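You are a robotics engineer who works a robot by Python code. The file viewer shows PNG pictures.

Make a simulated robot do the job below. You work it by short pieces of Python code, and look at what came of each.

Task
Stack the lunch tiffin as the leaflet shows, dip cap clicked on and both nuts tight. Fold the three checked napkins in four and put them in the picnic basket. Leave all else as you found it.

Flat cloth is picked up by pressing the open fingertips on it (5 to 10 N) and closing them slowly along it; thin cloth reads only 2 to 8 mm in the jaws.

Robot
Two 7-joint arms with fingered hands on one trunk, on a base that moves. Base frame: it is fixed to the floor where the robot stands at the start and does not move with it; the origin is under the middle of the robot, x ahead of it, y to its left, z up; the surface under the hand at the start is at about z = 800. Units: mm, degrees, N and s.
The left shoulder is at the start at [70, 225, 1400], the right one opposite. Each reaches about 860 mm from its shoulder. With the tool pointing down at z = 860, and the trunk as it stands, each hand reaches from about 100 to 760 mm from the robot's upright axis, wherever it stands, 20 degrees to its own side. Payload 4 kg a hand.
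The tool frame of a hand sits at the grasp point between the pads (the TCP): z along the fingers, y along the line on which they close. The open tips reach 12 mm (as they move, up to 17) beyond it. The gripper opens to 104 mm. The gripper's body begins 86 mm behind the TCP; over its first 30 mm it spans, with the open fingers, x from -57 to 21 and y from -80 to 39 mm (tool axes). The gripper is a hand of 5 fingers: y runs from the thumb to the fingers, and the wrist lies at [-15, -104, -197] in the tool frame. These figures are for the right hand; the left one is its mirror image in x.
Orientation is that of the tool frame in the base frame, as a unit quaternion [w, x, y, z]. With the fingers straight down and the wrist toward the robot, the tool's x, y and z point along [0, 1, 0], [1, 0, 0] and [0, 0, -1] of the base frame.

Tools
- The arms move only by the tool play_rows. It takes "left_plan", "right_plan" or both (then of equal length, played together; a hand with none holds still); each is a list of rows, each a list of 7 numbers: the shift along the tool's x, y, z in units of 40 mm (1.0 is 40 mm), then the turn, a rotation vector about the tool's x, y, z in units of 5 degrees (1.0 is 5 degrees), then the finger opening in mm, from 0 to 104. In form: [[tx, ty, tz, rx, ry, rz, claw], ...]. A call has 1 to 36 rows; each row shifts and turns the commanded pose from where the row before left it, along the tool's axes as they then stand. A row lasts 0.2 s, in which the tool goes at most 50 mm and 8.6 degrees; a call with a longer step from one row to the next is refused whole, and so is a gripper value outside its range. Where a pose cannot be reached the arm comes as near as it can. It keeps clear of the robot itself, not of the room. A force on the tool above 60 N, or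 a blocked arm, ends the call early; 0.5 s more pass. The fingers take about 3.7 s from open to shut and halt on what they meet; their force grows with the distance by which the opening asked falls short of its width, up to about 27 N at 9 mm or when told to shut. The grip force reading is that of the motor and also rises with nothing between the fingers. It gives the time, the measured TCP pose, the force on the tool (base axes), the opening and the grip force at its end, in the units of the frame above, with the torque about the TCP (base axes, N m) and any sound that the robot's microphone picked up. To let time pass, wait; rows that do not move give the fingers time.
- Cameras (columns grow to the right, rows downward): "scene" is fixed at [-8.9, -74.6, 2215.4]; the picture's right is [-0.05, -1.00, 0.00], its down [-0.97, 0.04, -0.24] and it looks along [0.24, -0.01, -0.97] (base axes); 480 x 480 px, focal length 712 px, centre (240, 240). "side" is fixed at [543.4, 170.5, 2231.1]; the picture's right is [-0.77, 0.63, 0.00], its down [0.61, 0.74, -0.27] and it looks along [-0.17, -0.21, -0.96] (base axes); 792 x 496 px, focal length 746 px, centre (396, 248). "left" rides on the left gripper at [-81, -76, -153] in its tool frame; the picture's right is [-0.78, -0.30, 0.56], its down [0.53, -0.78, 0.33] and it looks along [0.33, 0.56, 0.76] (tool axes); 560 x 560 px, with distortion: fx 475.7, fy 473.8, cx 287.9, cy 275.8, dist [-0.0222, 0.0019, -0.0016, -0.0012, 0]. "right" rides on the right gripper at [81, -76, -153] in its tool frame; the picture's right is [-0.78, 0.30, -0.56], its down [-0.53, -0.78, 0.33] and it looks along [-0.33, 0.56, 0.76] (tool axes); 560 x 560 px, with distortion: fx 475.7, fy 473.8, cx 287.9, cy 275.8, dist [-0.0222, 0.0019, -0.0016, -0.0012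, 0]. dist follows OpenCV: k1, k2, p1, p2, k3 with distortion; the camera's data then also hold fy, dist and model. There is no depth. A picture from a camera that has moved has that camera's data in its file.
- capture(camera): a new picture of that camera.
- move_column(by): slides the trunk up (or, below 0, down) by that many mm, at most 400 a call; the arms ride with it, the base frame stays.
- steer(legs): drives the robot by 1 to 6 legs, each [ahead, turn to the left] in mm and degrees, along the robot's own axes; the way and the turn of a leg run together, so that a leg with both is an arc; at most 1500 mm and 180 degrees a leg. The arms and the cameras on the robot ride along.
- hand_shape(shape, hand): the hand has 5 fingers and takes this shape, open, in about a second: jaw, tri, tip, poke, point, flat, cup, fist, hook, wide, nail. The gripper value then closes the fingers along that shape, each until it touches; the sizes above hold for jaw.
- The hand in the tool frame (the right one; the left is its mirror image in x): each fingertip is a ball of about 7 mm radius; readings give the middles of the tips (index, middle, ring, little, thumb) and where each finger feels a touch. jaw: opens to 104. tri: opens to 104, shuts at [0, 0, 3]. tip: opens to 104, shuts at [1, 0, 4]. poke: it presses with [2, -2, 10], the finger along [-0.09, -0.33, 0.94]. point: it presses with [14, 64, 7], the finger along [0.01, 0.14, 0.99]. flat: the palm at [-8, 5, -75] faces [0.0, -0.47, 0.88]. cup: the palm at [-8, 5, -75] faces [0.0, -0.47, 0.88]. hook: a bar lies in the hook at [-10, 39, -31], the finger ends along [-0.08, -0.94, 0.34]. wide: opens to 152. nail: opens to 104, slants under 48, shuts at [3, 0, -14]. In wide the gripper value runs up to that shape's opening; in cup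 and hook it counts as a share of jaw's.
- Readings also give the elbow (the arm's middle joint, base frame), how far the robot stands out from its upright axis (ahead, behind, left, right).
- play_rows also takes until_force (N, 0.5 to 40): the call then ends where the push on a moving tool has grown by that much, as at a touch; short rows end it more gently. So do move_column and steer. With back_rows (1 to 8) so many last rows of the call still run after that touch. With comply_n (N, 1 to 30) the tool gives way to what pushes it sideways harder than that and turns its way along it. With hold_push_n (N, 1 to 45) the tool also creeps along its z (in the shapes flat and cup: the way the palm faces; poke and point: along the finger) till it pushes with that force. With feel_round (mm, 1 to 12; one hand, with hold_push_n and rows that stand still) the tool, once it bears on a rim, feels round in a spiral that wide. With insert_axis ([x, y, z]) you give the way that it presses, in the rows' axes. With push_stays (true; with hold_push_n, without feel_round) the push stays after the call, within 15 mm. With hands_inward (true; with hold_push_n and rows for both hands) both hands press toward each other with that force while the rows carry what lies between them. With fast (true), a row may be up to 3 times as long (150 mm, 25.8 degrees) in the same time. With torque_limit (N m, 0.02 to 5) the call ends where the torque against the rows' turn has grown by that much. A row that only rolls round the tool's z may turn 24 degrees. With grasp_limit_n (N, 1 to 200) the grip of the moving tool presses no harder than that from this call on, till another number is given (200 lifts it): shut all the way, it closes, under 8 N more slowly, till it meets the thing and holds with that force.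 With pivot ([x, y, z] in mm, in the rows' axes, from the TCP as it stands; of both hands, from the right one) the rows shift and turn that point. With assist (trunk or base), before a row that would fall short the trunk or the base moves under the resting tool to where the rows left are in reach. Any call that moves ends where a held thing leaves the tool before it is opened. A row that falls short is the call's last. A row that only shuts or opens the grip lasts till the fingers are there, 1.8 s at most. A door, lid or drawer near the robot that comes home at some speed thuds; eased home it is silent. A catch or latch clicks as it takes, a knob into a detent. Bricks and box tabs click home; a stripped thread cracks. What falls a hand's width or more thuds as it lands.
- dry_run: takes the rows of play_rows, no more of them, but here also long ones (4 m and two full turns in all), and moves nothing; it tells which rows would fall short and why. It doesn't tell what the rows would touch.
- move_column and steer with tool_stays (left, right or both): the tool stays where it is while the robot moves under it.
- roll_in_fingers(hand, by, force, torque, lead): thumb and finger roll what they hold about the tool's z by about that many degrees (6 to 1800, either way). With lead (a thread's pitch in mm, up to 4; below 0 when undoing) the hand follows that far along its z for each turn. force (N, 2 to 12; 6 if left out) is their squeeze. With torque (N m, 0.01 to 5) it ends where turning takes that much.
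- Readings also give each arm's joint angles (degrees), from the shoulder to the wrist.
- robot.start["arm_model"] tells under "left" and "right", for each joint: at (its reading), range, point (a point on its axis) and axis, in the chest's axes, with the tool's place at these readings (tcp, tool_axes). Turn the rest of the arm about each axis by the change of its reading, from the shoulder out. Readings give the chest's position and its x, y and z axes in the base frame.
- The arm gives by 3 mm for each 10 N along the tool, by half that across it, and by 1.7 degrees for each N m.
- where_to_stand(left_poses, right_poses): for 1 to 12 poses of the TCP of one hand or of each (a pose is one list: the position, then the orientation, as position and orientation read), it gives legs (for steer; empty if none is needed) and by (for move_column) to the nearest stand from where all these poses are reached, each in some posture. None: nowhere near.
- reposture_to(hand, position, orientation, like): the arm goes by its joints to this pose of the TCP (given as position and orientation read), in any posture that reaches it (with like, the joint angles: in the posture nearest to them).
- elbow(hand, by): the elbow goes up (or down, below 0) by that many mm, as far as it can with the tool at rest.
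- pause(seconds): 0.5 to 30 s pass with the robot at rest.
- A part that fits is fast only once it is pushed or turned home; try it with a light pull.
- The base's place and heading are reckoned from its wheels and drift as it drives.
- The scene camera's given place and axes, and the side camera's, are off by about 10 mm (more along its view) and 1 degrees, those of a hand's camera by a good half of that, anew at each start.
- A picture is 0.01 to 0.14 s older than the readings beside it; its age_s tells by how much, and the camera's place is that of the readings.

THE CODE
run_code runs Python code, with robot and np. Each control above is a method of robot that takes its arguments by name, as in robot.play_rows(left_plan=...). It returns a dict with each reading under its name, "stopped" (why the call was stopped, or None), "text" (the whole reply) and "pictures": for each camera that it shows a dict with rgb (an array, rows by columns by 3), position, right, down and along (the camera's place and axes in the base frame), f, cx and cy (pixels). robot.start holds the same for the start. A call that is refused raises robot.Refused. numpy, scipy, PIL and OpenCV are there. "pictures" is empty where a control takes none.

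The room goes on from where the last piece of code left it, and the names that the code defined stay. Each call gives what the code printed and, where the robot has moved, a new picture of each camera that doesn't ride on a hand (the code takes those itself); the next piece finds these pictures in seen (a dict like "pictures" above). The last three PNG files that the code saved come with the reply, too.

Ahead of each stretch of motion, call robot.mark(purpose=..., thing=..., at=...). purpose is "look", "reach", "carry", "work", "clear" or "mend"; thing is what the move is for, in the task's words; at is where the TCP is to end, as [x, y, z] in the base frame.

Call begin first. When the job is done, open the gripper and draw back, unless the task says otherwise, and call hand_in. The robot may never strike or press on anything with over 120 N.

Request:
begin()

```text
The code runs in /workdir/runs/start0.
time_s: 0.0
left_position: [440.7, -8.3, 973.5]
left_orientation: [0.0, 0.708, 0.706, 0.0]
left_wrist_force: [0.0, 0.0, 0.0]
left_ft_torque: [0.0, 0.0, 0.0]
left_width: 103.5
left_grip_force: 0.1
left_shape: jaw
left_fingertips: [[-6.6, 57.9, 3.2], [11.4, 58.9, 4.1], [28.0, 59.9, -0.4], [43.1, 57.6, -19.4], [-0.5, -59.1, 2.2]]
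left_joint angles: [26.9, 14.7, -65.5, 106.9, -3.2, -89.4, 66.3]
left_elbow: [224.0, 291.0, 1115.0]
right_position: [336.7, -381.2, 1012.2]
right_orientation: [-0.001, 0.707, 0.707, 0.001]
right_wrist_force: [0.0, 0.0, 0.0]
right_ft_torque: [0.0, 0.0, 0.0]
right_width: 103.7
right_grip_force: 0.1
right_shape: jaw
right_fingertips: [[6.5, 58.0, 2.8], [-11.2, 59.1, 3.5], [-28.0, 58.8, 0.1], [-42.6, 56.6, -19.5], [-0.3, -59.2, 1.7]]
right_joint angles: [-27.1, 17.4, 30.3, 130.8, 36.0, -74.6, -10.1]
right_elbow: [-57.0, -333.0, 1115.0]
trunk travel left (down, up): [-895.0, 45.0]
robot x, y, heading: [-4.2, -1.2, 0.1]
stands out: [520.0, 270.0, 360.0, 440.0]
chest position: [0.1, -0.1, 1400.1]
chest axes: [[1.0, 0.0, -0.0001], [0.0, 1.0, 0.0001], [0.0001, -0.0001, 1.0]]
at 0 s; pictures: scene, side
```

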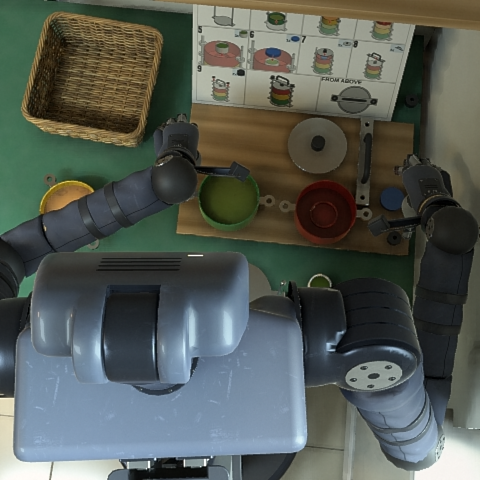

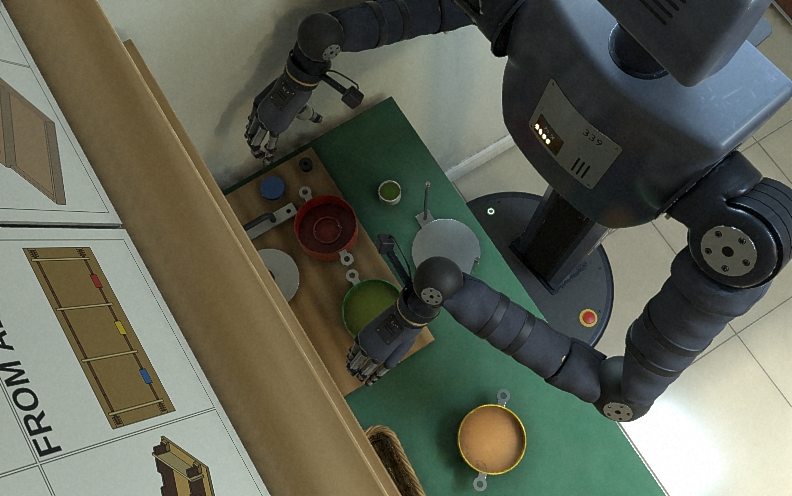

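```python
import numpy as np, cv2, os, json
from PIL import Image
print(os.getcwd())
print(robot.start.keys())
def save(p,name,s=1,box=None):
    a=p['rgb'] if isinstance(p,dict) else p
    im=Image.fromarray(np.asarray(a).astype(np.uint8))
    if box: im=im.crop(box)
    if s!=1: im=im.resize((int(im.width*s),int(im.height*s)),Image.LANCZOS)
    im.save(name)
def cap(c):
    r=robot.capture(camera=c)
    return r['pictures'][c]
P={c:cap(c) for c in ['scene','side','left','right']}
for c in P: print(c,{k:v for k,v in P[c].items() if k!='rgb'})
save(P['scene'],'a.png',4,(180,0,440,260))
save(P['left'],'b.png',1.6); save(P['right'],'c.png',1.6)
print(robot.start['arm_model'])
print([m for m in dir(robot) if not m.startswith('_')])
```

```text
/workdir/runs/start0
dict_keys(['stopped', 'text', 'time_s', 'left_position', 'left_orientation', 'left_wrist_force', 'left_ft_torque', 'left_width', 'left_grip_force', 'left_shape', 'left_fingertips', 'left_joint angles', 'left_elbow', 'right_position', 'right_orientation', 'right_wrist_force', 'right_ft_torque', 'right_width', 'right_grip_force', 'right_shape', 'right_fingertips', 'right_joint angles', 'right_elbow', 'trunk travel left (down, up)', 'robot x, y, heading', 'stands out', 'chest position', 'chest axes', 'pictures', 'arm_model'])
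scene {'position': array([  -8.9,  -74.6, 2215.4]), 'right': array([-0.0459, -0.9989,  0.    ]), 'down': array([-0.9703,  0.0446, -0.2377]), 'along': array([ 0.2374, -0.0109, -0.9713]), 'f': 711.6, 'cx': 240.0, 'cy': 240.0, 'age_s': 0.084}
side {'position': array([ 543.4,  170.5, 2231.1]), 'right': array([-0.7733,  0.6341,  0.    ]), 'down': array([ 0.6106,  0.7447, -0.2695]), 'along': array([-0.1709, -0.2084, -0.963 ]), 'f': 746.4, 'cx': 396.0, 'cy': 248.0, 'age_s': 0.054}
left {'position': array([ 364.3,  -89.1, 1126.2]), 'right': array([-0.2963, -0.7756, -0.5573]), 'down': array([-0.7766,  0.5353, -0.3322]), 'along': array([ 0.5561,  0.3343, -0.761 ]), 'f': 475.7, 'cx': 287.9, 'cy': 275.8, 'fy': 473.8, 'dist': array([-0.0222,  0.0019, -0.0016, -0.0012,  0.    ]), 'model': 'radial', 'age_s': 0.031}
right {'position': array([ 260.2, -300.5, 1165.1]), 'right': array([ 0.2958, -0.777 ,  0.5556]), 'down': array([-0.7765, -0.5344, -0.3339]), 'along': array([ 0.5563, -0.3327, -0.7614]), 'f': 475.7, 'cx': 287.9, 'cy': 275.8, 'fy': 473.8, 'dist': array([-0.0222,  0.0019, -0.0016, -0.0012,  0.    ]), 'model': 'radial', 'age_s': 0.049}
{'left': {'at': [26.92, 14.69, -65.52, 106.92, -3.18, -89.44, 66.3], 'range': [[-66.0, 170.0], [-23.0, 147.0], [-147.0, 147.0], [2.0, 144.0], [-164.0, 164.0], [-115.0, 115.0], [-172.0, 172.0]], 'point': [[69.9, 155.1, 0.1], [69.9, 225.1, 0.1], [113.2, 250.2, -85.3], [223.9, 291.2, -284.9], [267.3, 200.1, -278.4], [336.1, 7.0, -229.1], [369.2, 7.0, -273.0]], 'axis': [[0.0, -1.0, 0.0001], [0.8916, 0.0, 0.4528], [-0.438, -0.2536, 0.8625], [-0.7639, -0.4009, -0.5057], [-0.326, 0.916, -0.2336], [-0.7318, -0.401, -0.5511], [-0.6017, 0.0002, 0.7988]], 'slides': [False, False, False, False, False, False, False], 'tcp': [440.5, -8.1, -426.4], 'tool_axes':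 [[0.0009, 1.0, 0.0004], [1.0, -0.0009, -0.0002], [-0.0002, 0.0004, -1.0]]}, 'right': {'at': [-27.12, 17.37, 30.27, 130.81, 36.03, -74.56, -10.05], 'range': [[-66.0, 170.0], [-23.0, 147.0], [-147.0, 147.0], [2.0, 144.0], [-164.0, 164.0], [-115.0, 115.0], [-172.0, 172.0]], 'point': [[69.9, -154.9, 0.1], [69.9, -224.9, 0.1], [26.8, -254.4, -84.0], [-56.9, -333.0, -285.4], [38.5, -360.6, -266.1], [232.0, -396.2, -190.5], [265.1, -396.2, -234.4]], 'axis': [[0.0, -1.0, 0.0001], [-0.8901, 0.0, 0.4557], [-0.435, -0.2986, -0.8495], [-0.3312, -0.8243, 0.4593], [0.9181, -0.169, 0.3586], [-0.1396, -0.9845, -0.1066], [0.6021, 0.0011, -0.7984]], 'slides': [False, False, False, False, False, False, False], 'tcp': [336.5, -380.9, -387.7], 'tool_axes': [[0.0002, 1.0, 0.0015], [1.0, -0.0002, 0.0003], [0.0003, 0.0015, -1.0]]}}
['Refused', 'start']
at 0 s; pictures: a.png, b.png, c.png
```

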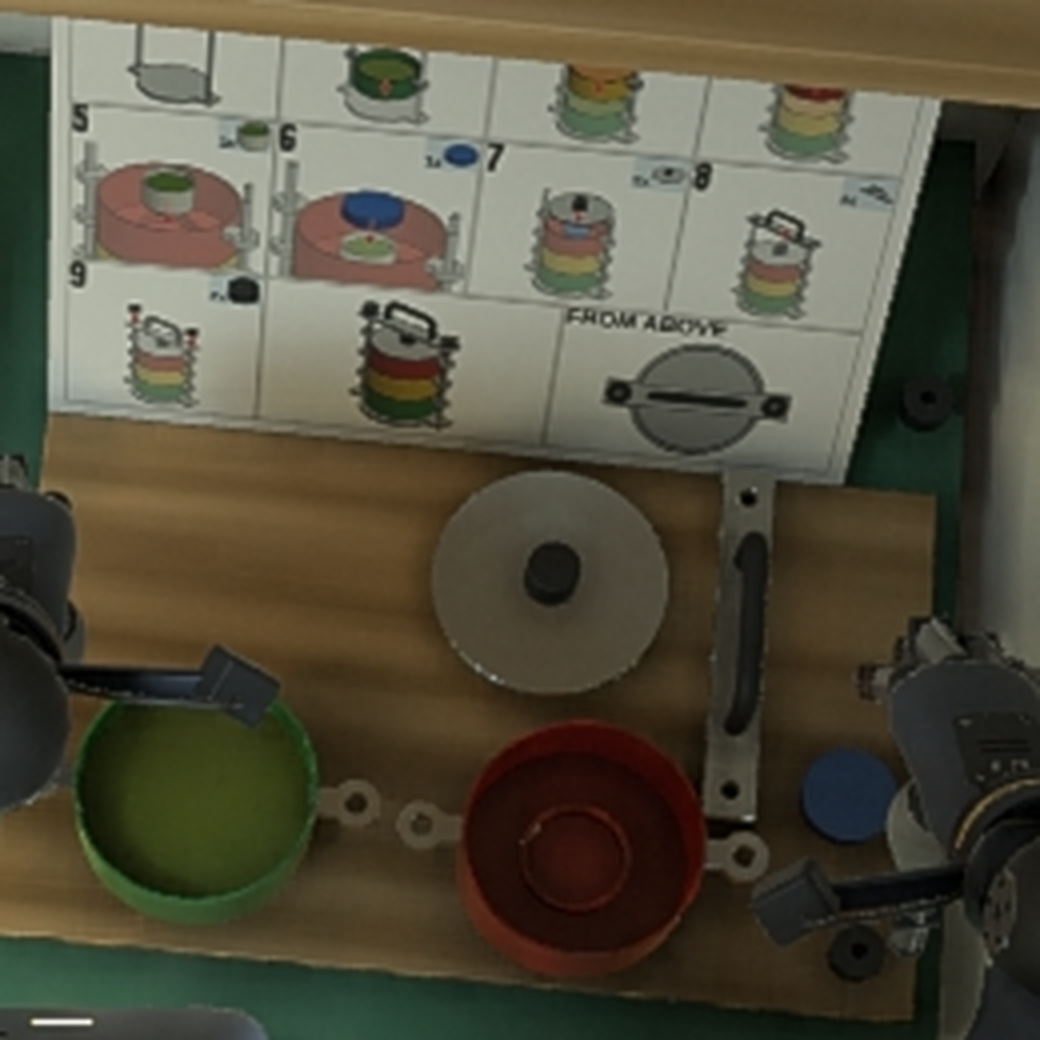

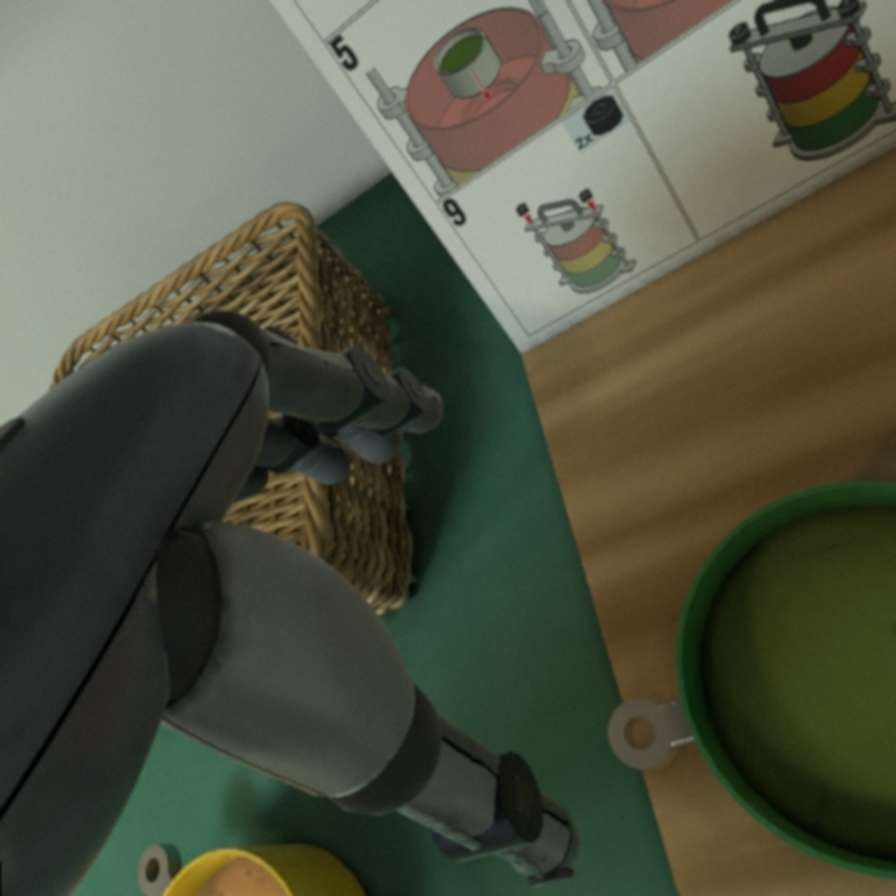

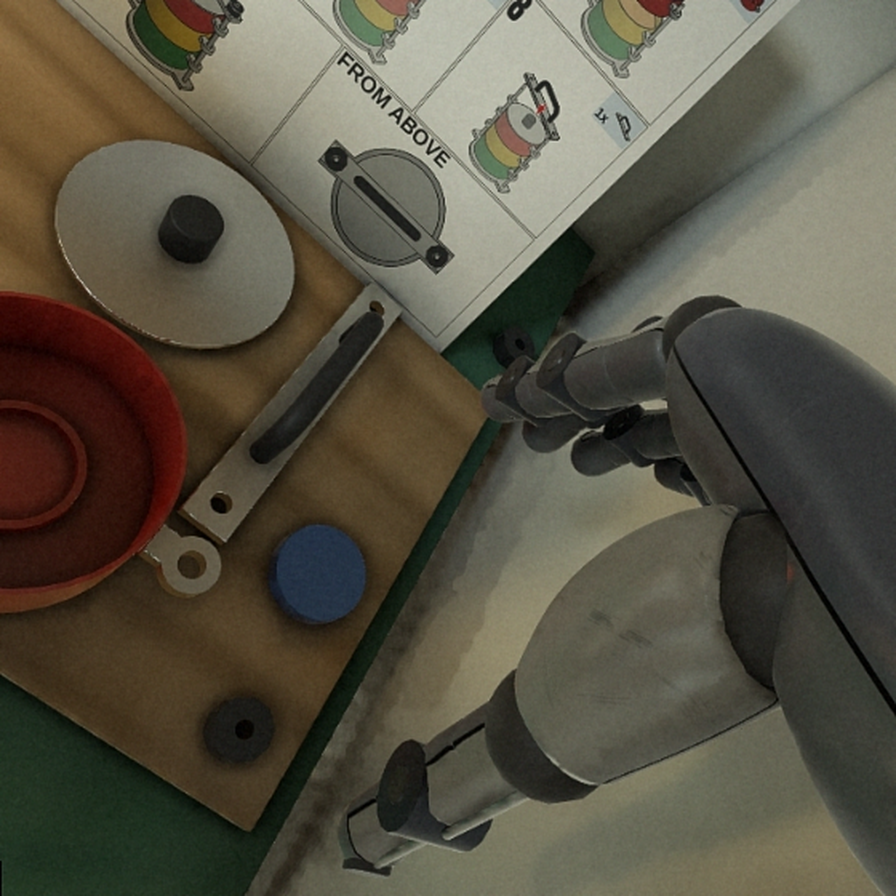

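```python
save(P['side'],'a.png',3.5,(200,100,520,400))
save(P['scene'],'b.png',2.4)
save(P['side'],'c.png',2)
print(robot.start['text'])
```

```text
time_s: 0.0
left_position: [440.7, -8.3, 973.5]
left_orientation: [0.0, 0.708, 0.706, 0.0]
left_wrist_force: [0.0, 0.0, 0.0]
left_ft_torque: [0.0, 0.0, 0.0]
left_width: 103.5
left_grip_force: 0.1
left_shape: jaw
left_fingertips: [[-6.6, 57.9, 3.2], [11.4, 58.9, 4.1], [28.0, 59.9, -0.4], [43.1, 57.6, -19.4], [-0.5, -59.1, 2.2]]
left_joint angles: [26.9, 14.7, -65.5, 106.9, -3.2, -89.4, 66.3]
left_elbow: [224.0, 291.0, 1115.0]
right_position: [336.7, -381.2, 1012.2]
right_orientation: [-0.001, 0.707, 0.707, 0.001]
right_wrist_force: [0.0, 0.0, 0.0]
right_ft_torque: [0.0, 0.0, 0.0]
right_width: 103.7
right_grip_force: 0.1
right_shape: jaw
right_fingertips: [[6.5, 58.0, 2.8], [-11.2, 59.1, 3.5], [-28.0, 58.8, 0.1], [-42.6, 56.6, -19.5], [-0.3, -59.2, 1.7]]
right_joint angles: [-27.1, 17.4, 30.3, 130.8, 36.0, -74.6, -10.1]
right_elbow: [-57.0, -333.0, 1115.0]
trunk travel left (down, up): [-895.0, 45.0]
robot x, y, heading: [-4.2, -1.2, 0.1]
stands out: [520.0, 270.0, 360.0, 440.0]
chest position: [0.1, -0.1, 1400.1]
chest axes: [[1.0, 0.0, -0.0001], [0.0, 1.0, 0.0001], [0.0001, -0.0001, 1.0]]
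at 0 s; pictures: a.png, b.png, c.png
```

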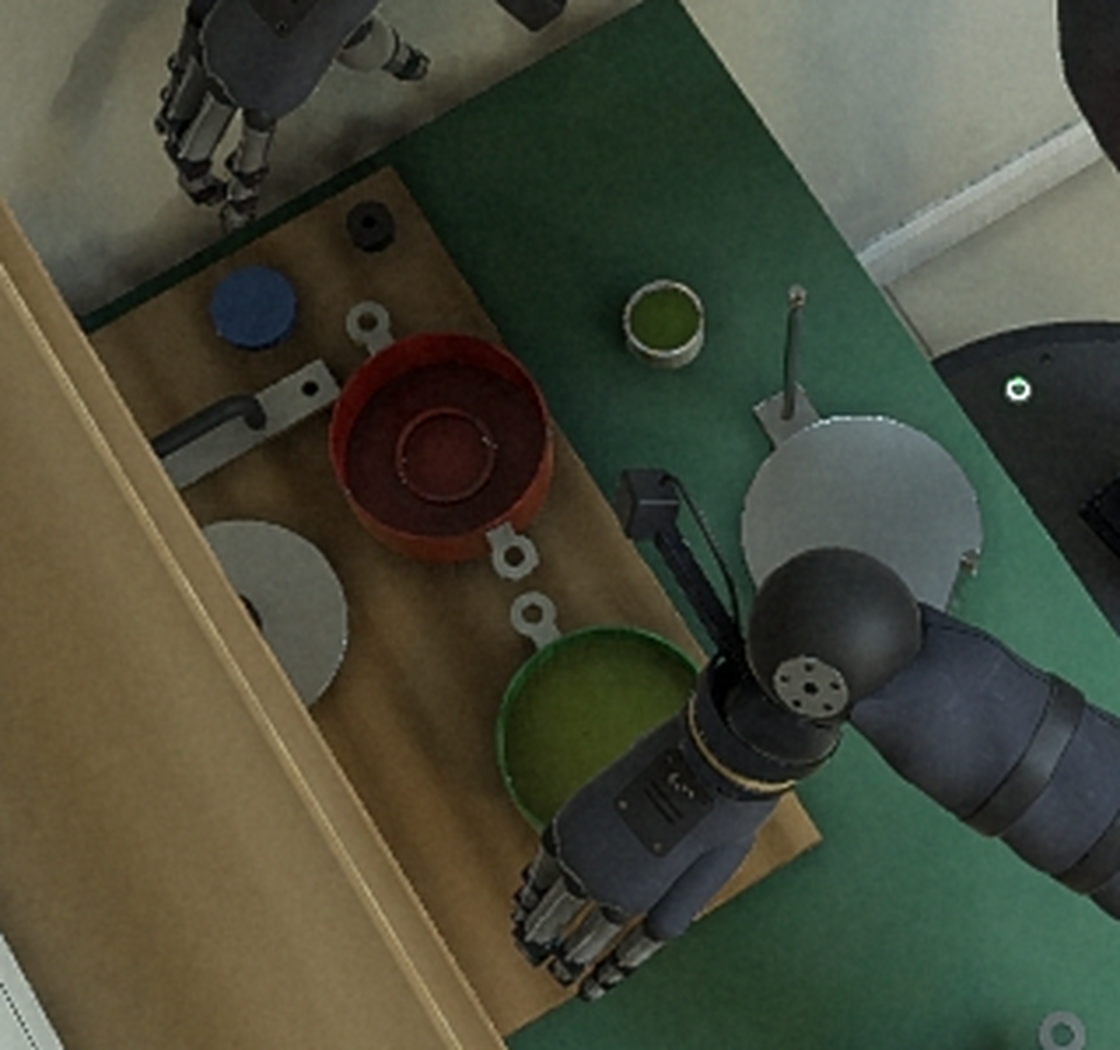

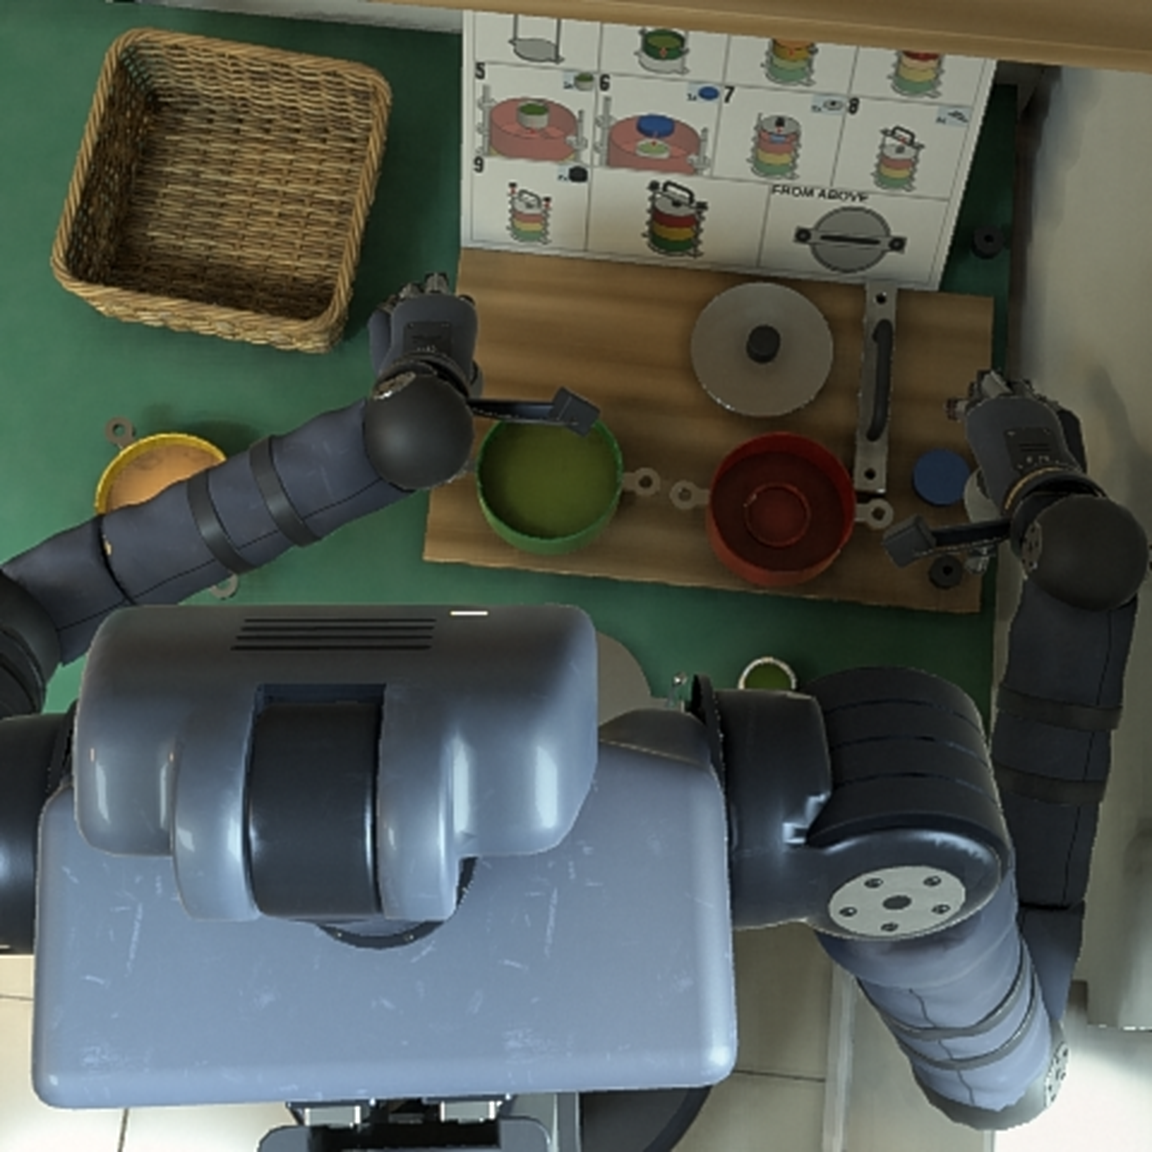

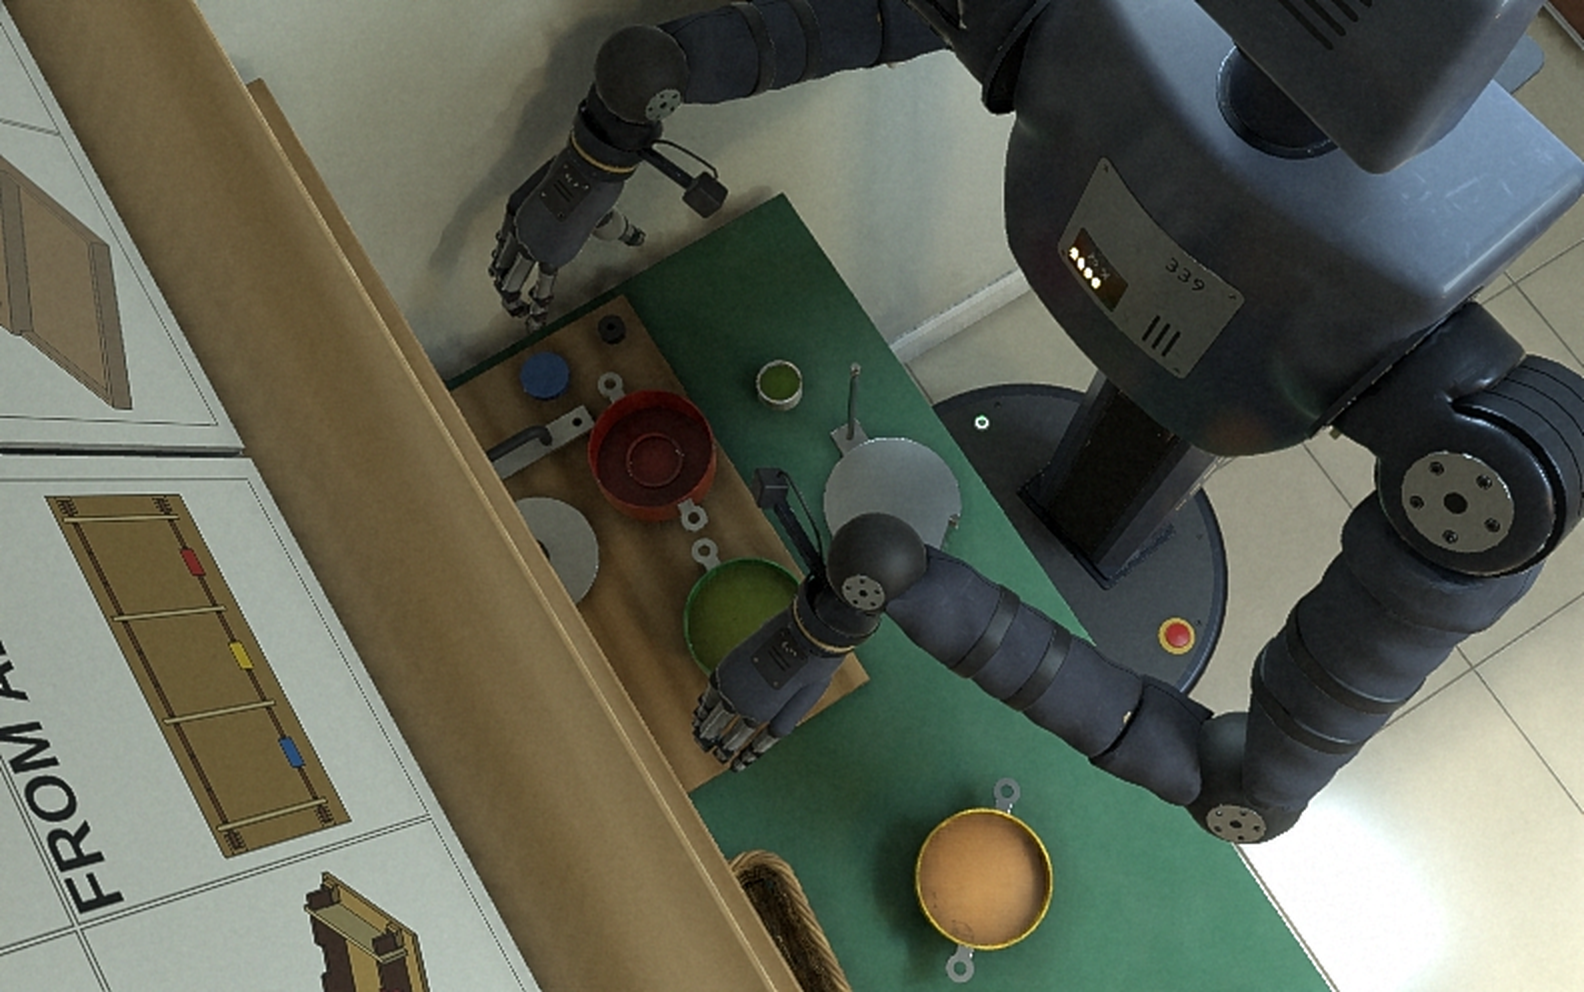

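```python
from scipy.spatial.transform import Rotation as Rot
from scipy.optimize import least_squares
np.set_printoptions(precision=1,suppress=True,linewidth=160)
def K(p): return np.array([[p['f'],0,p['cx']],[0,p.get('fy',p['f']),p['cy']],[0,0,1.]])
def CR(p):
    R=np.array([p['right'],p['down'],p['along']],float)
    U,S,Vt=np.linalg.svd(R); return U@Vt
def ray(p,u,v):
    d=p.get('dist',None)
    if d is None: n=[(u-p['cx'])/p['f'],(v-p['cy'])/p['f']]
    else: n=cv2.undistortPoints(np.array([[[u,v]]],float),K(p),np.array(d,float))[0,0]
    r=CR(p).T@np.array([n[0],n[1],1.]); return np.array(p['position'],float),r/np.linalg.norm(r)
def onz(p,u,v,z):
    o,r=ray(p,u,v); return o+r*(z-o[2])/r[2]
def proj(p,X):
    X=np.atleast_2d(np.array(X,float)); c=(X-p['position'])@CR(p).T
    x=c[:,0]/c[:,2]; y=c[:,1]/c[:,2]
    d=p.get('dist',None)
    if d is not None:
        r2=x*x+y*y; k=1+d[0]*r2+d[1]*r2*r2
        x,y=x*k+2*d[2]*x*y+d[3]*(r2+2*x*x), y*k+d[2]*(r2+2*y*y)+2*d[3]*x*y
    return np.stack([p['f']*x+p['cx'],p.get('fy',p['f'])*y+p['cy']],1)
def tri(obs):
    A=np.zeros((3,3));b=np.zeros(3);L=[]
    for p,u,v in obs:
        o,r=ray(p,u,v);M=np.eye(3)-np.outer(r,r);A+=M;b+=M@o;L.append((o,M))
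    X=np.linalg.solve(A,b); return X,[round(float(np.linalg.norm(M@(X-o))),1) for o,M in L]
S0,D0,L0,R0=P['scene'],P['side'],P['left'],P['right']
sc=lambda u,v:(S0,180+u/4-.375,v/4-.375)
sd=lambda u,v:(D0,200+u/3.5-.36,100+v/3.5-.36)
rr=lambda u,v:(R0,u/1.6-.19,v/1.6-.19)
ll=lambda u,v:(L0,u/1.6-.19,v/1.6-.19)
print('red ear R',tri([sc(744,856),sd(367,323),rr(192,565)]))
print('red ear L',tri([sc(421,825),sd(514,555)]))
print('green ear R',tri([sc(356,803),sd(533,613)]))
print('green ear L', onz(*ll(640,734),850),onz(*ll(640,734),830))
print('nut1',tri([sc(858,950),sd(370,222),rr(245,729)]))
print('nut2',tri([sc(927,398),rr(520,345)]))
print('cap',tri([sc(850,795),sd(253,303),rr(322,573)]))
print('handle hole near',tri([sc(730,790),sd(311,388),rr(221,502)]))
print('handle hole far',tri([sc(748,497),rr(376,307)]))
print('knob',tri([sc(553,567),rr(196,218)]))
print('board corner RN',tri([sc(913,1020),sd(390,166),rr(250,830)]))
print('board corner RF',tri([sc(935,495),rr(497,392)]))
print('board corner LN',tri([(S0,424/2.4,560/2.4),sd(821,838)]))
print('cup',tri([(S0,767/2.4,682/2.4),sd(664,318)]))
print('rod top R',tri([(S0,680/2.4,680/2.4),sd(797,293)]))
print('yellow ear far',tri([(S0,121/2.4,431/2.4),(D0,960/2,966/2),ll(153,870)]))
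print('yellow ear near',tri([(S0,225/2.4,584/2.4),(D0,1007/2,792/2)]))
for z in (780,800):
    print(z,'table corner',onz(D0,781/2,194/2,z),'edge',onz(D0,1335/2,990/2,z),'wall',onz(D0,450/2,383/2,z))
    print('rod base',onz(*sd(788,413),z),'plate',onz(*sd(863,528),z))
print('shelf edge',[onz(S0,u,v,z) for u,v in [(200,4),(479,30)] for z in (1300,1500,1700)],[onz(D0,u/2,v/2,z) for u,v in [(260,80),(800,990)] for z in (1300,1500,1700)])
```

```text
red ear R (array([ 366.2, -342.8,  836.8]), [5.1, 7.8, 4.7])
red ear L (array([ 387. , -177.1,  854.7]), [5.8, 5.8])
green ear R (array([ 399.5, -145.1,  855.8]), [6.1, 6.1])
green ear L [414.    7.8 850. ] [417.6  14.8 830. ]
nut1 (array([ 321.6, -401.4,  811.3]), [4.6, 7.8, 5.8])
nut2 (array([ 634.7, -477.5,  792.5]), [2.2, 2.2])
cap (array([ 404.9, -406.1,  806.1]), [5.1, 7.8, 5.0])
handle hole near (array([ 411.3, -344.7,  802.8]), [5.4, 8.5, 4.7])
handle hole far (array([ 582.6, -373.9,  792.4]), [0.3, 0.3])
knob (array([ 536.7, -262.1,  818.7]), [0.7, 0.7])
board corner RN (array([ 287.4, -428.2,  796.8]), [4.9, 8.0, 5.5])
board corner RF (array([ 574.3, -470.2,  804.2]), [0.4, 0.4])
board corner LN (array([351.9,  43.5, 811. ]), [6.2, 6.2])
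cup (array([ 231. , -238.4,  828.6]), [5.1, 5.1])
rod top R (array([ 207.2, -157. ,  993.9]), [3.4, 3.4])
yellow ear far (array([461.2, 293.5, 840.7]), [10.7, 7.9, 5.1])
yellow ear near (array([327.9, 205. , 853.1]), [7.5, 7.5])
780 table corner [  82.2 -410.5  780. ] edge [198.5 541.  780. ] wall [ 481.9 -460.7  780. ]
rod base [ 199.6 -156.   780. ] plate [210.9 -75.3 780. ]
800 table corner [  88.6 -402.5  800. ] edge [203.2 535.9 800. ] wall [ 482.7 -452.   800. ]
rod base [ 204.4 -151.5  800. ] plate [215.5 -71.9 800. ]
shelf edge [array([ 567.3,  -43.4, 1300. ]), array([ 441.4,  -50.2, 1500. ]), array([ 315.5,  -57. , 1700. ]), array([ 507.5, -439.8, 1300. ]), array([ 394.7, -360. , 1500. ]), array([ 281.8, -280.2, 1700. ])] [array([ 474.7, -502.6, 1300. ]), array([ 489.5, -358. , 1500. ]), array([ 504.2, -213.4, 1700. ]), array([ 567.3,  207.2, 1300. ]), array([ 562.2,  199.3, 1500. ]), array([ 557. ,  191.4, 1700. ])]
at 0 s; pictures: none, as the robot has not moved
```

```python
for z in (0,40,80):
    print(z,'skirt side',[onz(D0,u/2,v/2,z) for u,v in [(903,362),(1025,292),(893,343),(1018,270)]])
    print(z,'skirt scene',[onz(S0,u/2.4,v/2.4,z) for u,v in [(828,960),(826,1150),(850,1000),(848,1150)]])
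for z in (980,994,1010): print('Lrod top',onz(*sd(968,562),z),'R',onz(*sd(797,293),z))
for z in (780,790):
  print('right cam table edge',[onz(*rr(u,v),z) for u,v in [(250,893),(400,610),(500,430),(593,255),(575,228)]])
  print('leaflet bottom',[onz(*rr(u,v),z+15) for u,v in [(441,352),(255,170)]], onz(*ll(525,352),z+15))
save(D0,'a.png',8,(410,170,500,290))
save(S0,'b.png',4,(300,240,480,480))
save(R0,'c.png',4,(230,120,430,320))
```

```text
0 skirt side [array([-129.6, -371.6,    0. ]), array([-360. , -338.3,    0. ]), array([-138.3, -406.3,    0. ]), array([-376.9, -374.2,    0. ])]
0 skirt scene [array([  18.1, -395.2,    0. ]), array([-210. , -374.2,    0. ]), array([ -32.2, -418.8,    0. ]), array([-211.2, -401.3,    0. ])]
40 skirt side [array([-117.6, -361.9,   40. ]), array([-343.8, -329.1,   40. ]), array([-126.1, -396. ,   40. ]), array([-360.4, -364.4,   40. ])]
40 skirt scene [array([  17.6, -389.4,   40. ]), array([-206.3, -368.8,   40. ]), array([ -31.8, -412.6,   40. ]), array([-207.6, -395.4,   40. ])]
80 skirt side [array([-105.5, -352.1,   80. ]), array([-327.6, -320. ,   80. ]), array([-113.8, -385.6,   80. ]), array([-343.9, -354.7,   80. ])]
80 skirt scene [array([  17.1, -383.6,   80. ]), array([-202.7, -363.3,   80. ]), array([ -31.3, -406.4,   80. ]), array([-203.9, -389.5,   80. ])]
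Lrod top [227.8   4.9 980. ] R [ 202.2 -157.4  980. ]
Lrod top [231.4   6.7 994. ] R [ 206.  -153.7  994. ]
Lrod top [ 235.4    8.8 1010. ] R [ 210.4 -149.5 1010. ]
right cam table edge [array([ 262.2, -451.2,  780. ]), array([ 417.6, -470.8,  780. ]), array([ 568.9, -493.3,  780. ]), array([ 788.5, -522.7,  780. ]), array([ 801. , -497.5,  780. ])]
leaflet bottom [array([ 582. , -425.7,  795. ]), array([ 612.8, -267.9,  795. ])] [632.7  -0.4 795. ]
right cam table edge [array([ 262.1, -447.3,  790. ]), array([ 413.5, -466.4,  790. ]), array([ 560.9, -488.3,  790. ]), array([ 774.7, -516.9,  790. ]), array([ 787. , -492.4,  790. ])]
leaflet bottom [array([ 573.3, -422.3,  805. ]), array([ 603.3, -268.8,  805. ])] [624.6  -3.1 805. ]
at 0 s; pictures: a.png, b.png, c.png
```

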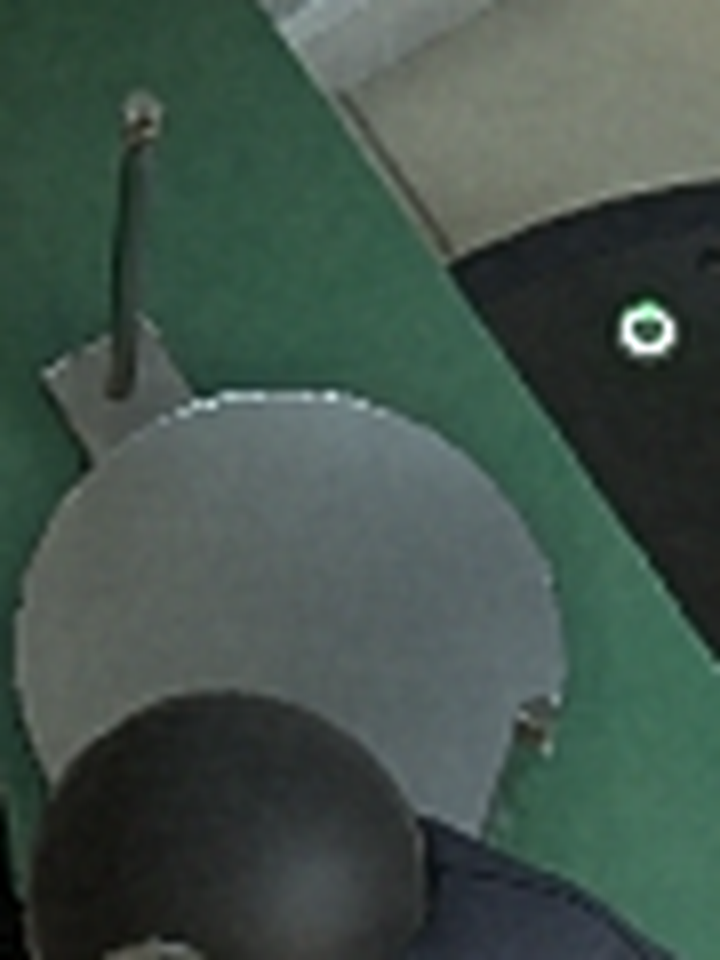

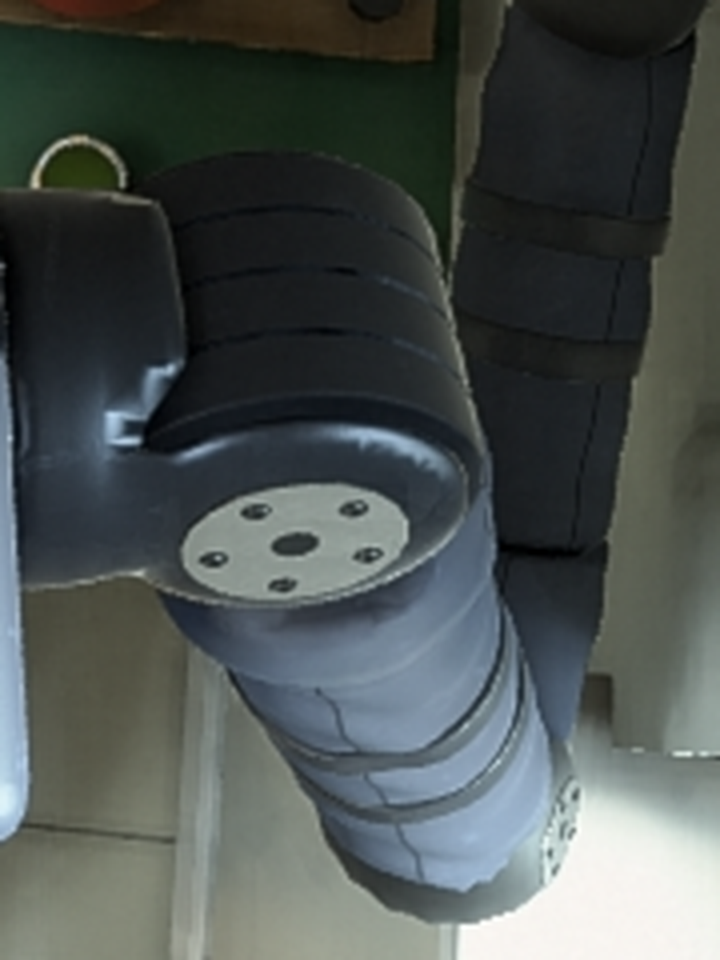

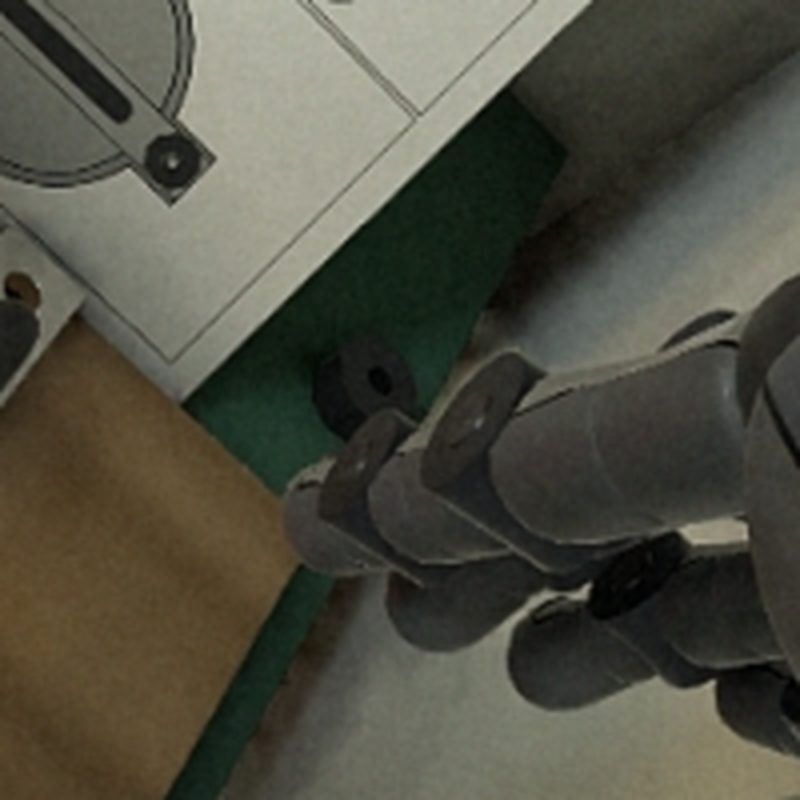

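```python
def q2R(q): return Rot.from_quat([q[1],q[2],q[3],q[0]]).as_matrix()
def R2q(R):
    q=Rot.from_matrix(R).as_quat(); return [float(q[3]),float(q[0]),float(q[1]),float(q[2])]
RD=np.array([[0,1,0],[1,0,0],[0,0,-1.]]).T
def Rz(a): return Rot.from_euler('z',a,degrees=True).as_matrix()
def ori(yaw=0,pitch=0,roll=0):
    # yaw about base z; pitch>0: fingers point forward; roll>0: wrist leans to the left (+y)
    return Rz(yaw)@Rot.from_euler('x',-roll,degrees=True).as_matrix()@Rot.from_euler('y',-pitch,degrees=True).as_matrix()@RD
ST=dict(robot.start)
def pose(h): return np.array(ST[h+'_position'],float),q2R(ST[h+'_orientation'])
def row(p0,R0_,p1,R1,w):
    return [float(x) for x in list(R0_.T@(np.array(p1)-p0)/40)+list(Rot.from_matrix(R0_.T@R1).as_rotvec(degrees=True)/5)+[w]]
def dry(h,poses):
    p,R=pose(h);rows=[]
    for p1,R1 in poses:
        rows.append(row(p,R,p1,R1,100));p,R=np.array(p1,float),R1
    r=robot.dry_run(**{h+'_plan':rows}); return r
r=dry('left',[([215,-73,1010],ori(-7)),([215,-73,830],ori(-7))]);print(r['text']);print(r.keys())
r=dry('right',[([215,-73,1010],ori(-7)),([215,-73,830],ori(-7))]);print(r['text'])
def P7(p,R): return [float(x) for x in p]+R2q(R)
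r=robot.where_to_stand(left_poses=[P7([215,-73,1010],ori(-7)),P7([215,-73,830],ori(-7)),P7([395,250,820],ori(-57))],right_poses=[P7([215,-73,1020],ori(-7)),P7([205,-155,1030],ori(-7)),P7([228,8,1030],ori(-7)),P7([537,-262,820],ori(-7))]);print(r['text'])
print(ori(0,30,0)[:,2],ori(0,0,20)[:,2])
```

```text
left hand would fall short: row 1, 2 (row 1: the arm would meet the robot's body; short by 65.0 mm and 2.0 degrees; another posture of the arm reaches the last pose; with assist the robot looks for a place from which the rows are in reach)
left fingertips at the last pose, as now bent (base frame): [[272.0, -86.0, 827.0], [275.0, -69.0, 826.0], [278.0, -53.0, 830.0], [277.0, -37.0, 849.0], [156.0, -66.0, 828.0]]
dict_keys(['stopped', 'text', 'left hand would fall short', 'left fingertips at the last pose, as now bent (base frame)', 'pictures'])
right hand would fall short: row 1, 2 (row 1: joint 4 at its end (1 is at the shoulder); short by 224.0 mm and 5.0 degrees; another posture of the arm reaches the last pose; with assist the robot looks for a place from which the rows are in reach)
right fingertips at the last pose, as now bent (base frame): [[273.0, -74.0, 827.0], [272.0, -91.0, 826.0], [270.0, -108.0, 830.0], [266.0, -123.0, 849.0], [156.0, -66.0, 828.0]]
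legs: [[-75.0, 0.0]]
by: -400.0
[ 0.5  0.  -0.9] [ 0.  -0.3 -0.9]
at 0 s; pictures: scene, side
```

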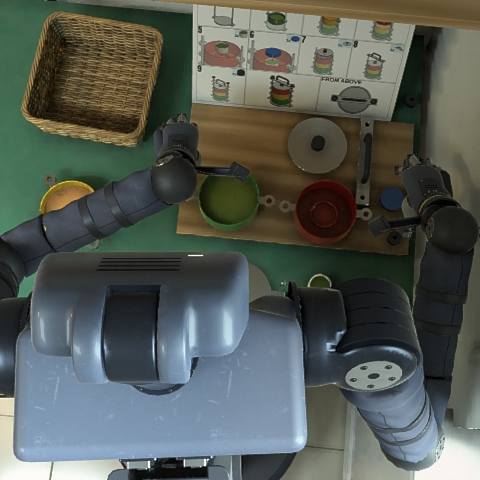

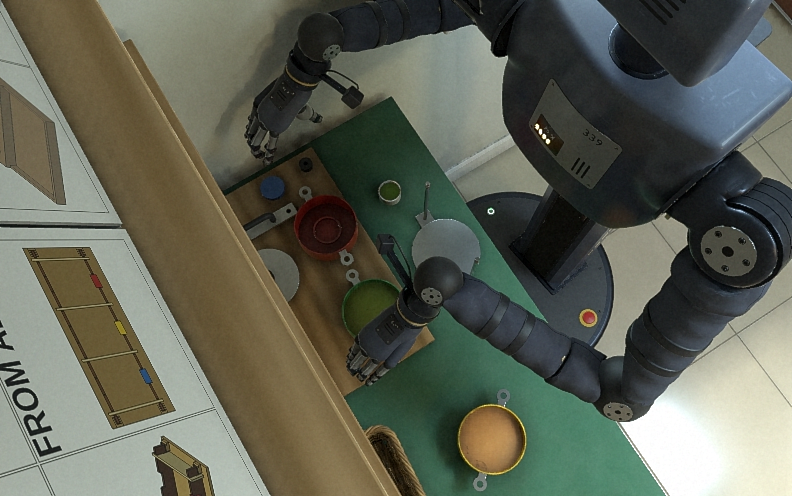

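```python
AM=robot.start['arm_model']
def fk(h,q):
    m=AM[h];R=np.eye(3);t=np.zeros(3);pts=[]
    for i in range(7):
        a=np.array(m['axis'][i]);a=a/np.linalg.norm(a);pt=np.array(m['point'][i])
        pts.append(R@pt+t)
        Ri=Rot.from_rotvec(a*np.radians(q[i]-m['at'][i])).as_matrix()
        t=R@(pt-Ri@pt)+t;R=R@Ri
    return R@np.array(m['tcp'])+t,R@np.array(m['tool_axes']).T,np.array(pts)
def ik(h,p,R,q0,ew=None,w0=.02):
    lo,hi=np.array(AM[h]['range']).T
    def f(q):
        P_,R_,pts=fk(h,q)
        e=list(P_-p)+list(Rot.from_matrix(R_.T@R).as_rotvec(degrees=True)*4)+list(w0*(q-q0))
        if ew is not None: e+=[0.03*(pts[3][1]-ew)]
        return e
    s=least_squares(f,np.clip(q0,lo+1,hi-1),bounds=(lo,hi),max_nfev=60)
    P_,R_,pts=fk(h,s.x)
    return s.x,np.linalg.norm(s.fun[:6]),pts
def wallgap(P_): return (P_[1]-(-415-0.13*P_[0]))*0.99
def test(h,stand,poses):
    bx,by,hd,cz=stand;C=np.array([bx,by,cz]);Rb=Rz(hd)
    for n,p,R in poses:
        q,e,pts=ik(h,Rb.T@(np.array(p)-C),Rb.T@R,np.array(AM[h]['at']))
        el=Rb@pts[3]+C;w=Rb@pts[5]+C
        print(f'{n:8s} err {e:5.1f} q',q.round(0),'elbow',el.round(0),'gap',round(wallgap(el)),'wrist(chest)',pts[5].round(0))
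RP=[('red',[377,-260,835],ori(-7)),('Thigh',[215,-73,1020],ori(-7)),('Tlow',[215,-73,930],ori(-7)),('cup',[231,-238,810],ori(-7)),('cap',[405,-406,810],ori(-7)),('lid',[537,-262,820],ori(-7)),('handle',[497,-360,835],ori(-7)),('nutR',[205,-155,1020],ori(-7)),('nutL',[228,8,1020],ori(-7)),('nut2',[635,-477,795],ori(-20,30,20))]
LP=[('green',[407,-68,835],ori(-7)),('Thigh',[215,-73,1020],ori(-7)),('Tlow',[215,-73,820],ori(-7)),('yellow',[395,250,820],ori(-57)),('red',[377,-260,835],ori(-7))]
for s in [(-140,20,-7,1300),(-140,70,-15,1280),(-160,20,-7,1250)]:
    print(s);test('right',s,RP);test('left',s,LP)
```

```text
(-140, 20, -7, 1300)
red      err   0.0 q [  8.  -1.   2.  96.  -0. -67.  -2.] elbow [ -30. -214.  977.] gap 195 wrist(chest) [ 443. -230. -268.]
Thigh    err   0.0 q [  -5.  -17.  -35.  139.  -35. -105.    8.] elbow [ -97. -105.  987.] gap 294 wrist(chest) [259. -64. -83.]
Tlow     err   0.0 q [-19. -16. -28. 131. -32. -82.   9.] elbow [-172. -101.  998.] gap 289 wrist(chest) [ 259.  -64. -173.]
cup      err   0.0 q [-18.  -5.   3. 117.   0. -62.  -6.] elbow [-177. -175.  981.] gap 215 wrist(chest) [ 295. -226. -293.]
cap      err   0.0 q [ 18.  12.  10.  75.  18. -59. -15.] elbow [   8. -300. 1000.] gap 115 wrist(chest) [ 488. -371. -293.]
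lid      err   0.0 q [ 39.  -2.   2.  47.  -3. -49.  -0.] elbow [ 126. -227. 1057.] gap 202 wrist(chest) [ 602. -212. -283.]
handle   err   0.0 q [ 34.   7.   6.  59.   9. -56. -10.] elbow [  93. -277. 1038.] gap 148 wrist(chest) [ 574. -315. -268.]
nutR     err  13.0 q [  -3.  -15.  -17.  144.  -24. -107.   -3.] elbow [ -86. -122.  982.] gap 278 wrist(chest) [ 274. -140.  -84.]
nutL     err   0.0 q [  -4.  -23.  -45.  127.  -43. -102.   17.] elbow [ -88.  -70. 1002.] gap 330 wrist(chest) [262.  18. -83.]
nut2     err  65.6 q [ 54.  12. -46.   7. -77. -14. 112.] elbow [ 165. -297. 1119.] gap 138 wrist(chest) [ 596. -327. -351.]
green    err   0.0 q [ 36.   7. -62.  79.   2. -72.  62.] elbow [ 159.  234. 1038.] gap 663 wrist(chest) [ 449.   -6. -268.]
Thigh    err   0.0 q [  63.    8.  -88.  125.   30. -115.  101.] elbow [ 252.  225. 1152.] gap 666 wrist(chest) [259. -34. -83.]
Tlow     err   0.0 q [ 19.  10. -75. 104. -15. -89.  75.] elbow [ 73. 262. 992.] gap 679 wrist(chest) [ 259.  -34. -283.]
yellow   err   0.0 q [ 13.  42. -23.  85.  70. -56. -45.] elbow [  59.  441. 1062.] gap 855 wrist(chest) [ 447.  383. -283.]
red      err   8.7 q [ 54. -23. -90.  40.  19. -63.  82.] elbow [ 177.   59. 1126.] gap 492 wrist(chest) [ 439. -189. -267.]
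(-140, 70, -15, 1280)
red      err   0.0 q [ 16.  -1.  -1.  90.   4. -69.  -7.] elbow [ -23. -188.  968.] gap 221 wrist(chest) [ 483. -214. -248.]
Thigh    err   0.0 q [   4.  -14.  -32.  139.  -25. -111.    5.] elbow [-71. -87. 965.] gap 316 wrist(chest) [279. -76. -63.]
Tlow     err   0.0 q [-12. -14. -27. 132. -24. -88.   3.] elbow [-155.  -69.  965.] gap 322 wrist(chest) [ 279.  -76. -153.]
cup      err   0.0 q [-10.   0.   1. 114.   6. -67.  -9.] elbow [-169. -157.  952.] gap 233 wrist(chest) [ 337. -231. -273.]
cap      err   0.0 q [ 29.  11.   7.  64.  19. -59. -22.] elbow [  20. -272. 1006.] gap 144 wrist(chest) [ 548. -348. -273.]
lid      err   0.1 q [ 51.  -5.   0.  30.  -0. -44.  -6.] elbow [ 134. -208. 1087.] gap 223 wrist(chest) [ 638. -175. -263.]
handle   err   0.0 q [ 45.   4.   4.  43.  10. -52. -17.] elbow [ 102. -253. 1063.] gap 173 wrist(chest) [ 625. -280. -248.]
nutR     err   0.0 q [   7.   -3.  -17.  144.   -6. -114.    4.] elbow [ -68. -161.  956.] gap 243 wrist(chest) [ 290. -157.  -63.]
nutL     err   0.0 q [   1.  -23.  -43.  129.  -36. -107.   10.] elbow [-75. -36. 981.] gap 365 wrist(chest) [270.   6. -63.]
nut2     err  94.4 q [ 57.   7. -31.   7. -94.  -9. 110.] elbow [ 136. -268. 1114.] gap 163 wrist(chest) [ 621. -283. -322.]
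green    err   0.0 q [ 36.   9. -59.  82.   2. -79.  65.] elbow [ 190.  248. 1021.] gap 681 wrist(chest) [ 459.    9. -248.]
Thigh    err   0.0 q [  73.    6.  -90.  122.   41. -115.  113.] elbow [ 295.  204. 1184.] gap 651 wrist(chest) [274. -46. -63.]
Tlow     err   0.0 q [ 20.   7. -72. 103. -15. -95.  78.] elbow [107. 262. 972.] gap 684 wrist(chest) [ 274.  -46. -263.]
yellow   err   0.0 q [ 11.  57. -33.  97.  71. -42. -27.] elbow [ 106.  519. 1100.] gap 938 wrist(chest) [ 403.  393. -263.]
red      err   6.9 q [ 59. -23. -90.  36.  24. -65.  84.] elbow [ 192.   62. 1126.] gap 497 wrist(chest) [ 475. -176. -247.]
(-160, 20, -7, 1250)
red      err   0.0 q [ 14.   0.   0.  98.   0. -75.  -0.] elbow [ -21. -224.  934.] gap 186 wrist(chest) [ 463. -228. -218.]
Thigh    err   0.0 q [   6.  -22.  -33.  138.  -37. -115.    4.] elbow [-52. -86. 952.] gap 319 wrist(chest) [279. -62. -33.]
Tlow     err   0.0 q [ -8. -16. -30. 133. -32. -95.   9.] elbow [-134. -106.  937.] gap 289 wrist(chest) [ 279.  -62. -123.]
cup      err   0.0 q [-13.  -2.   1. 122.  -1. -72.  -2.] elbow [-170. -192.  924.] gap 199 wrist(chest) [ 315. -223. -243.]
cap      err   0.0 q [ 22.  13.   9.  78.  17. -66. -12.] elbow [   9. -308.  961.] gap 107 wrist(chest) [ 508. -369. -243.]
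lid      err   0.0 q [ 43.  -2.   1.  49.  -3. -55.   1.] elbow [ 123. -230. 1024.] gap 199 wrist(chest) [ 622. -210. -233.]
handle   err   0.0 q [ 38.   7.   5.  60.   8. -62.  -9.] elbow [  93. -282. 1005.] gap 144 wrist(chest) [ 594. -312. -218.]
nutR     err   7.8 q [  45.   37.  -53.  144.   32. -115.   71.] elbow [  60. -421. 1067.] gap 2 wrist(chest) [ 289. -140.  -31.]
nutL     err   1.8 q [  11.  -23.  -44.  126.  -38. -115.   19.] elbow [-33. -79. 959.] gap 328 wrist(chest) [281.  20. -35.]
nut2     err  56.1 q [ 58.  11. -35.   7. -73. -12.  97.] elbow [ 157. -298. 1089.] gap 136 wrist(chest) [ 621. -326. -312.]
green    err   0.0 q [ 40.   7. -59.  82.   6. -78.  58.] elbow [ 157.  231. 1004.] gap 660 wrist(chest) [ 469.   -3. -218.]
Thigh    err   0.0 q [  72.    8.  -83.  125.   40. -115.  101.] elbow [ 252.  224. 1149.] gap 665 wrist(chest) [279. -31. -33.]
Tlow     err   0.0 q [ 23.  10. -71. 109. -10. -95.  70.] elbow [ 74. 255. 950.] gap 673 wrist(chest) [ 279.  -32. -233.]
yellow   err   0.0 q [ 18.  43. -21.  88.  69. -63. -42.] elbow [  55.  442. 1021.] gap 855 wrist(chest) [ 467.  386. -233.]
red      err   3.3 q [ 61. -23. -89.  41.  26. -66.  79.] elbow [ 175.   57. 1105.] gap 490 wrist(chest) [ 461. -193. -218.]
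at 0 s; pictures: none, as the robot has not moved
```

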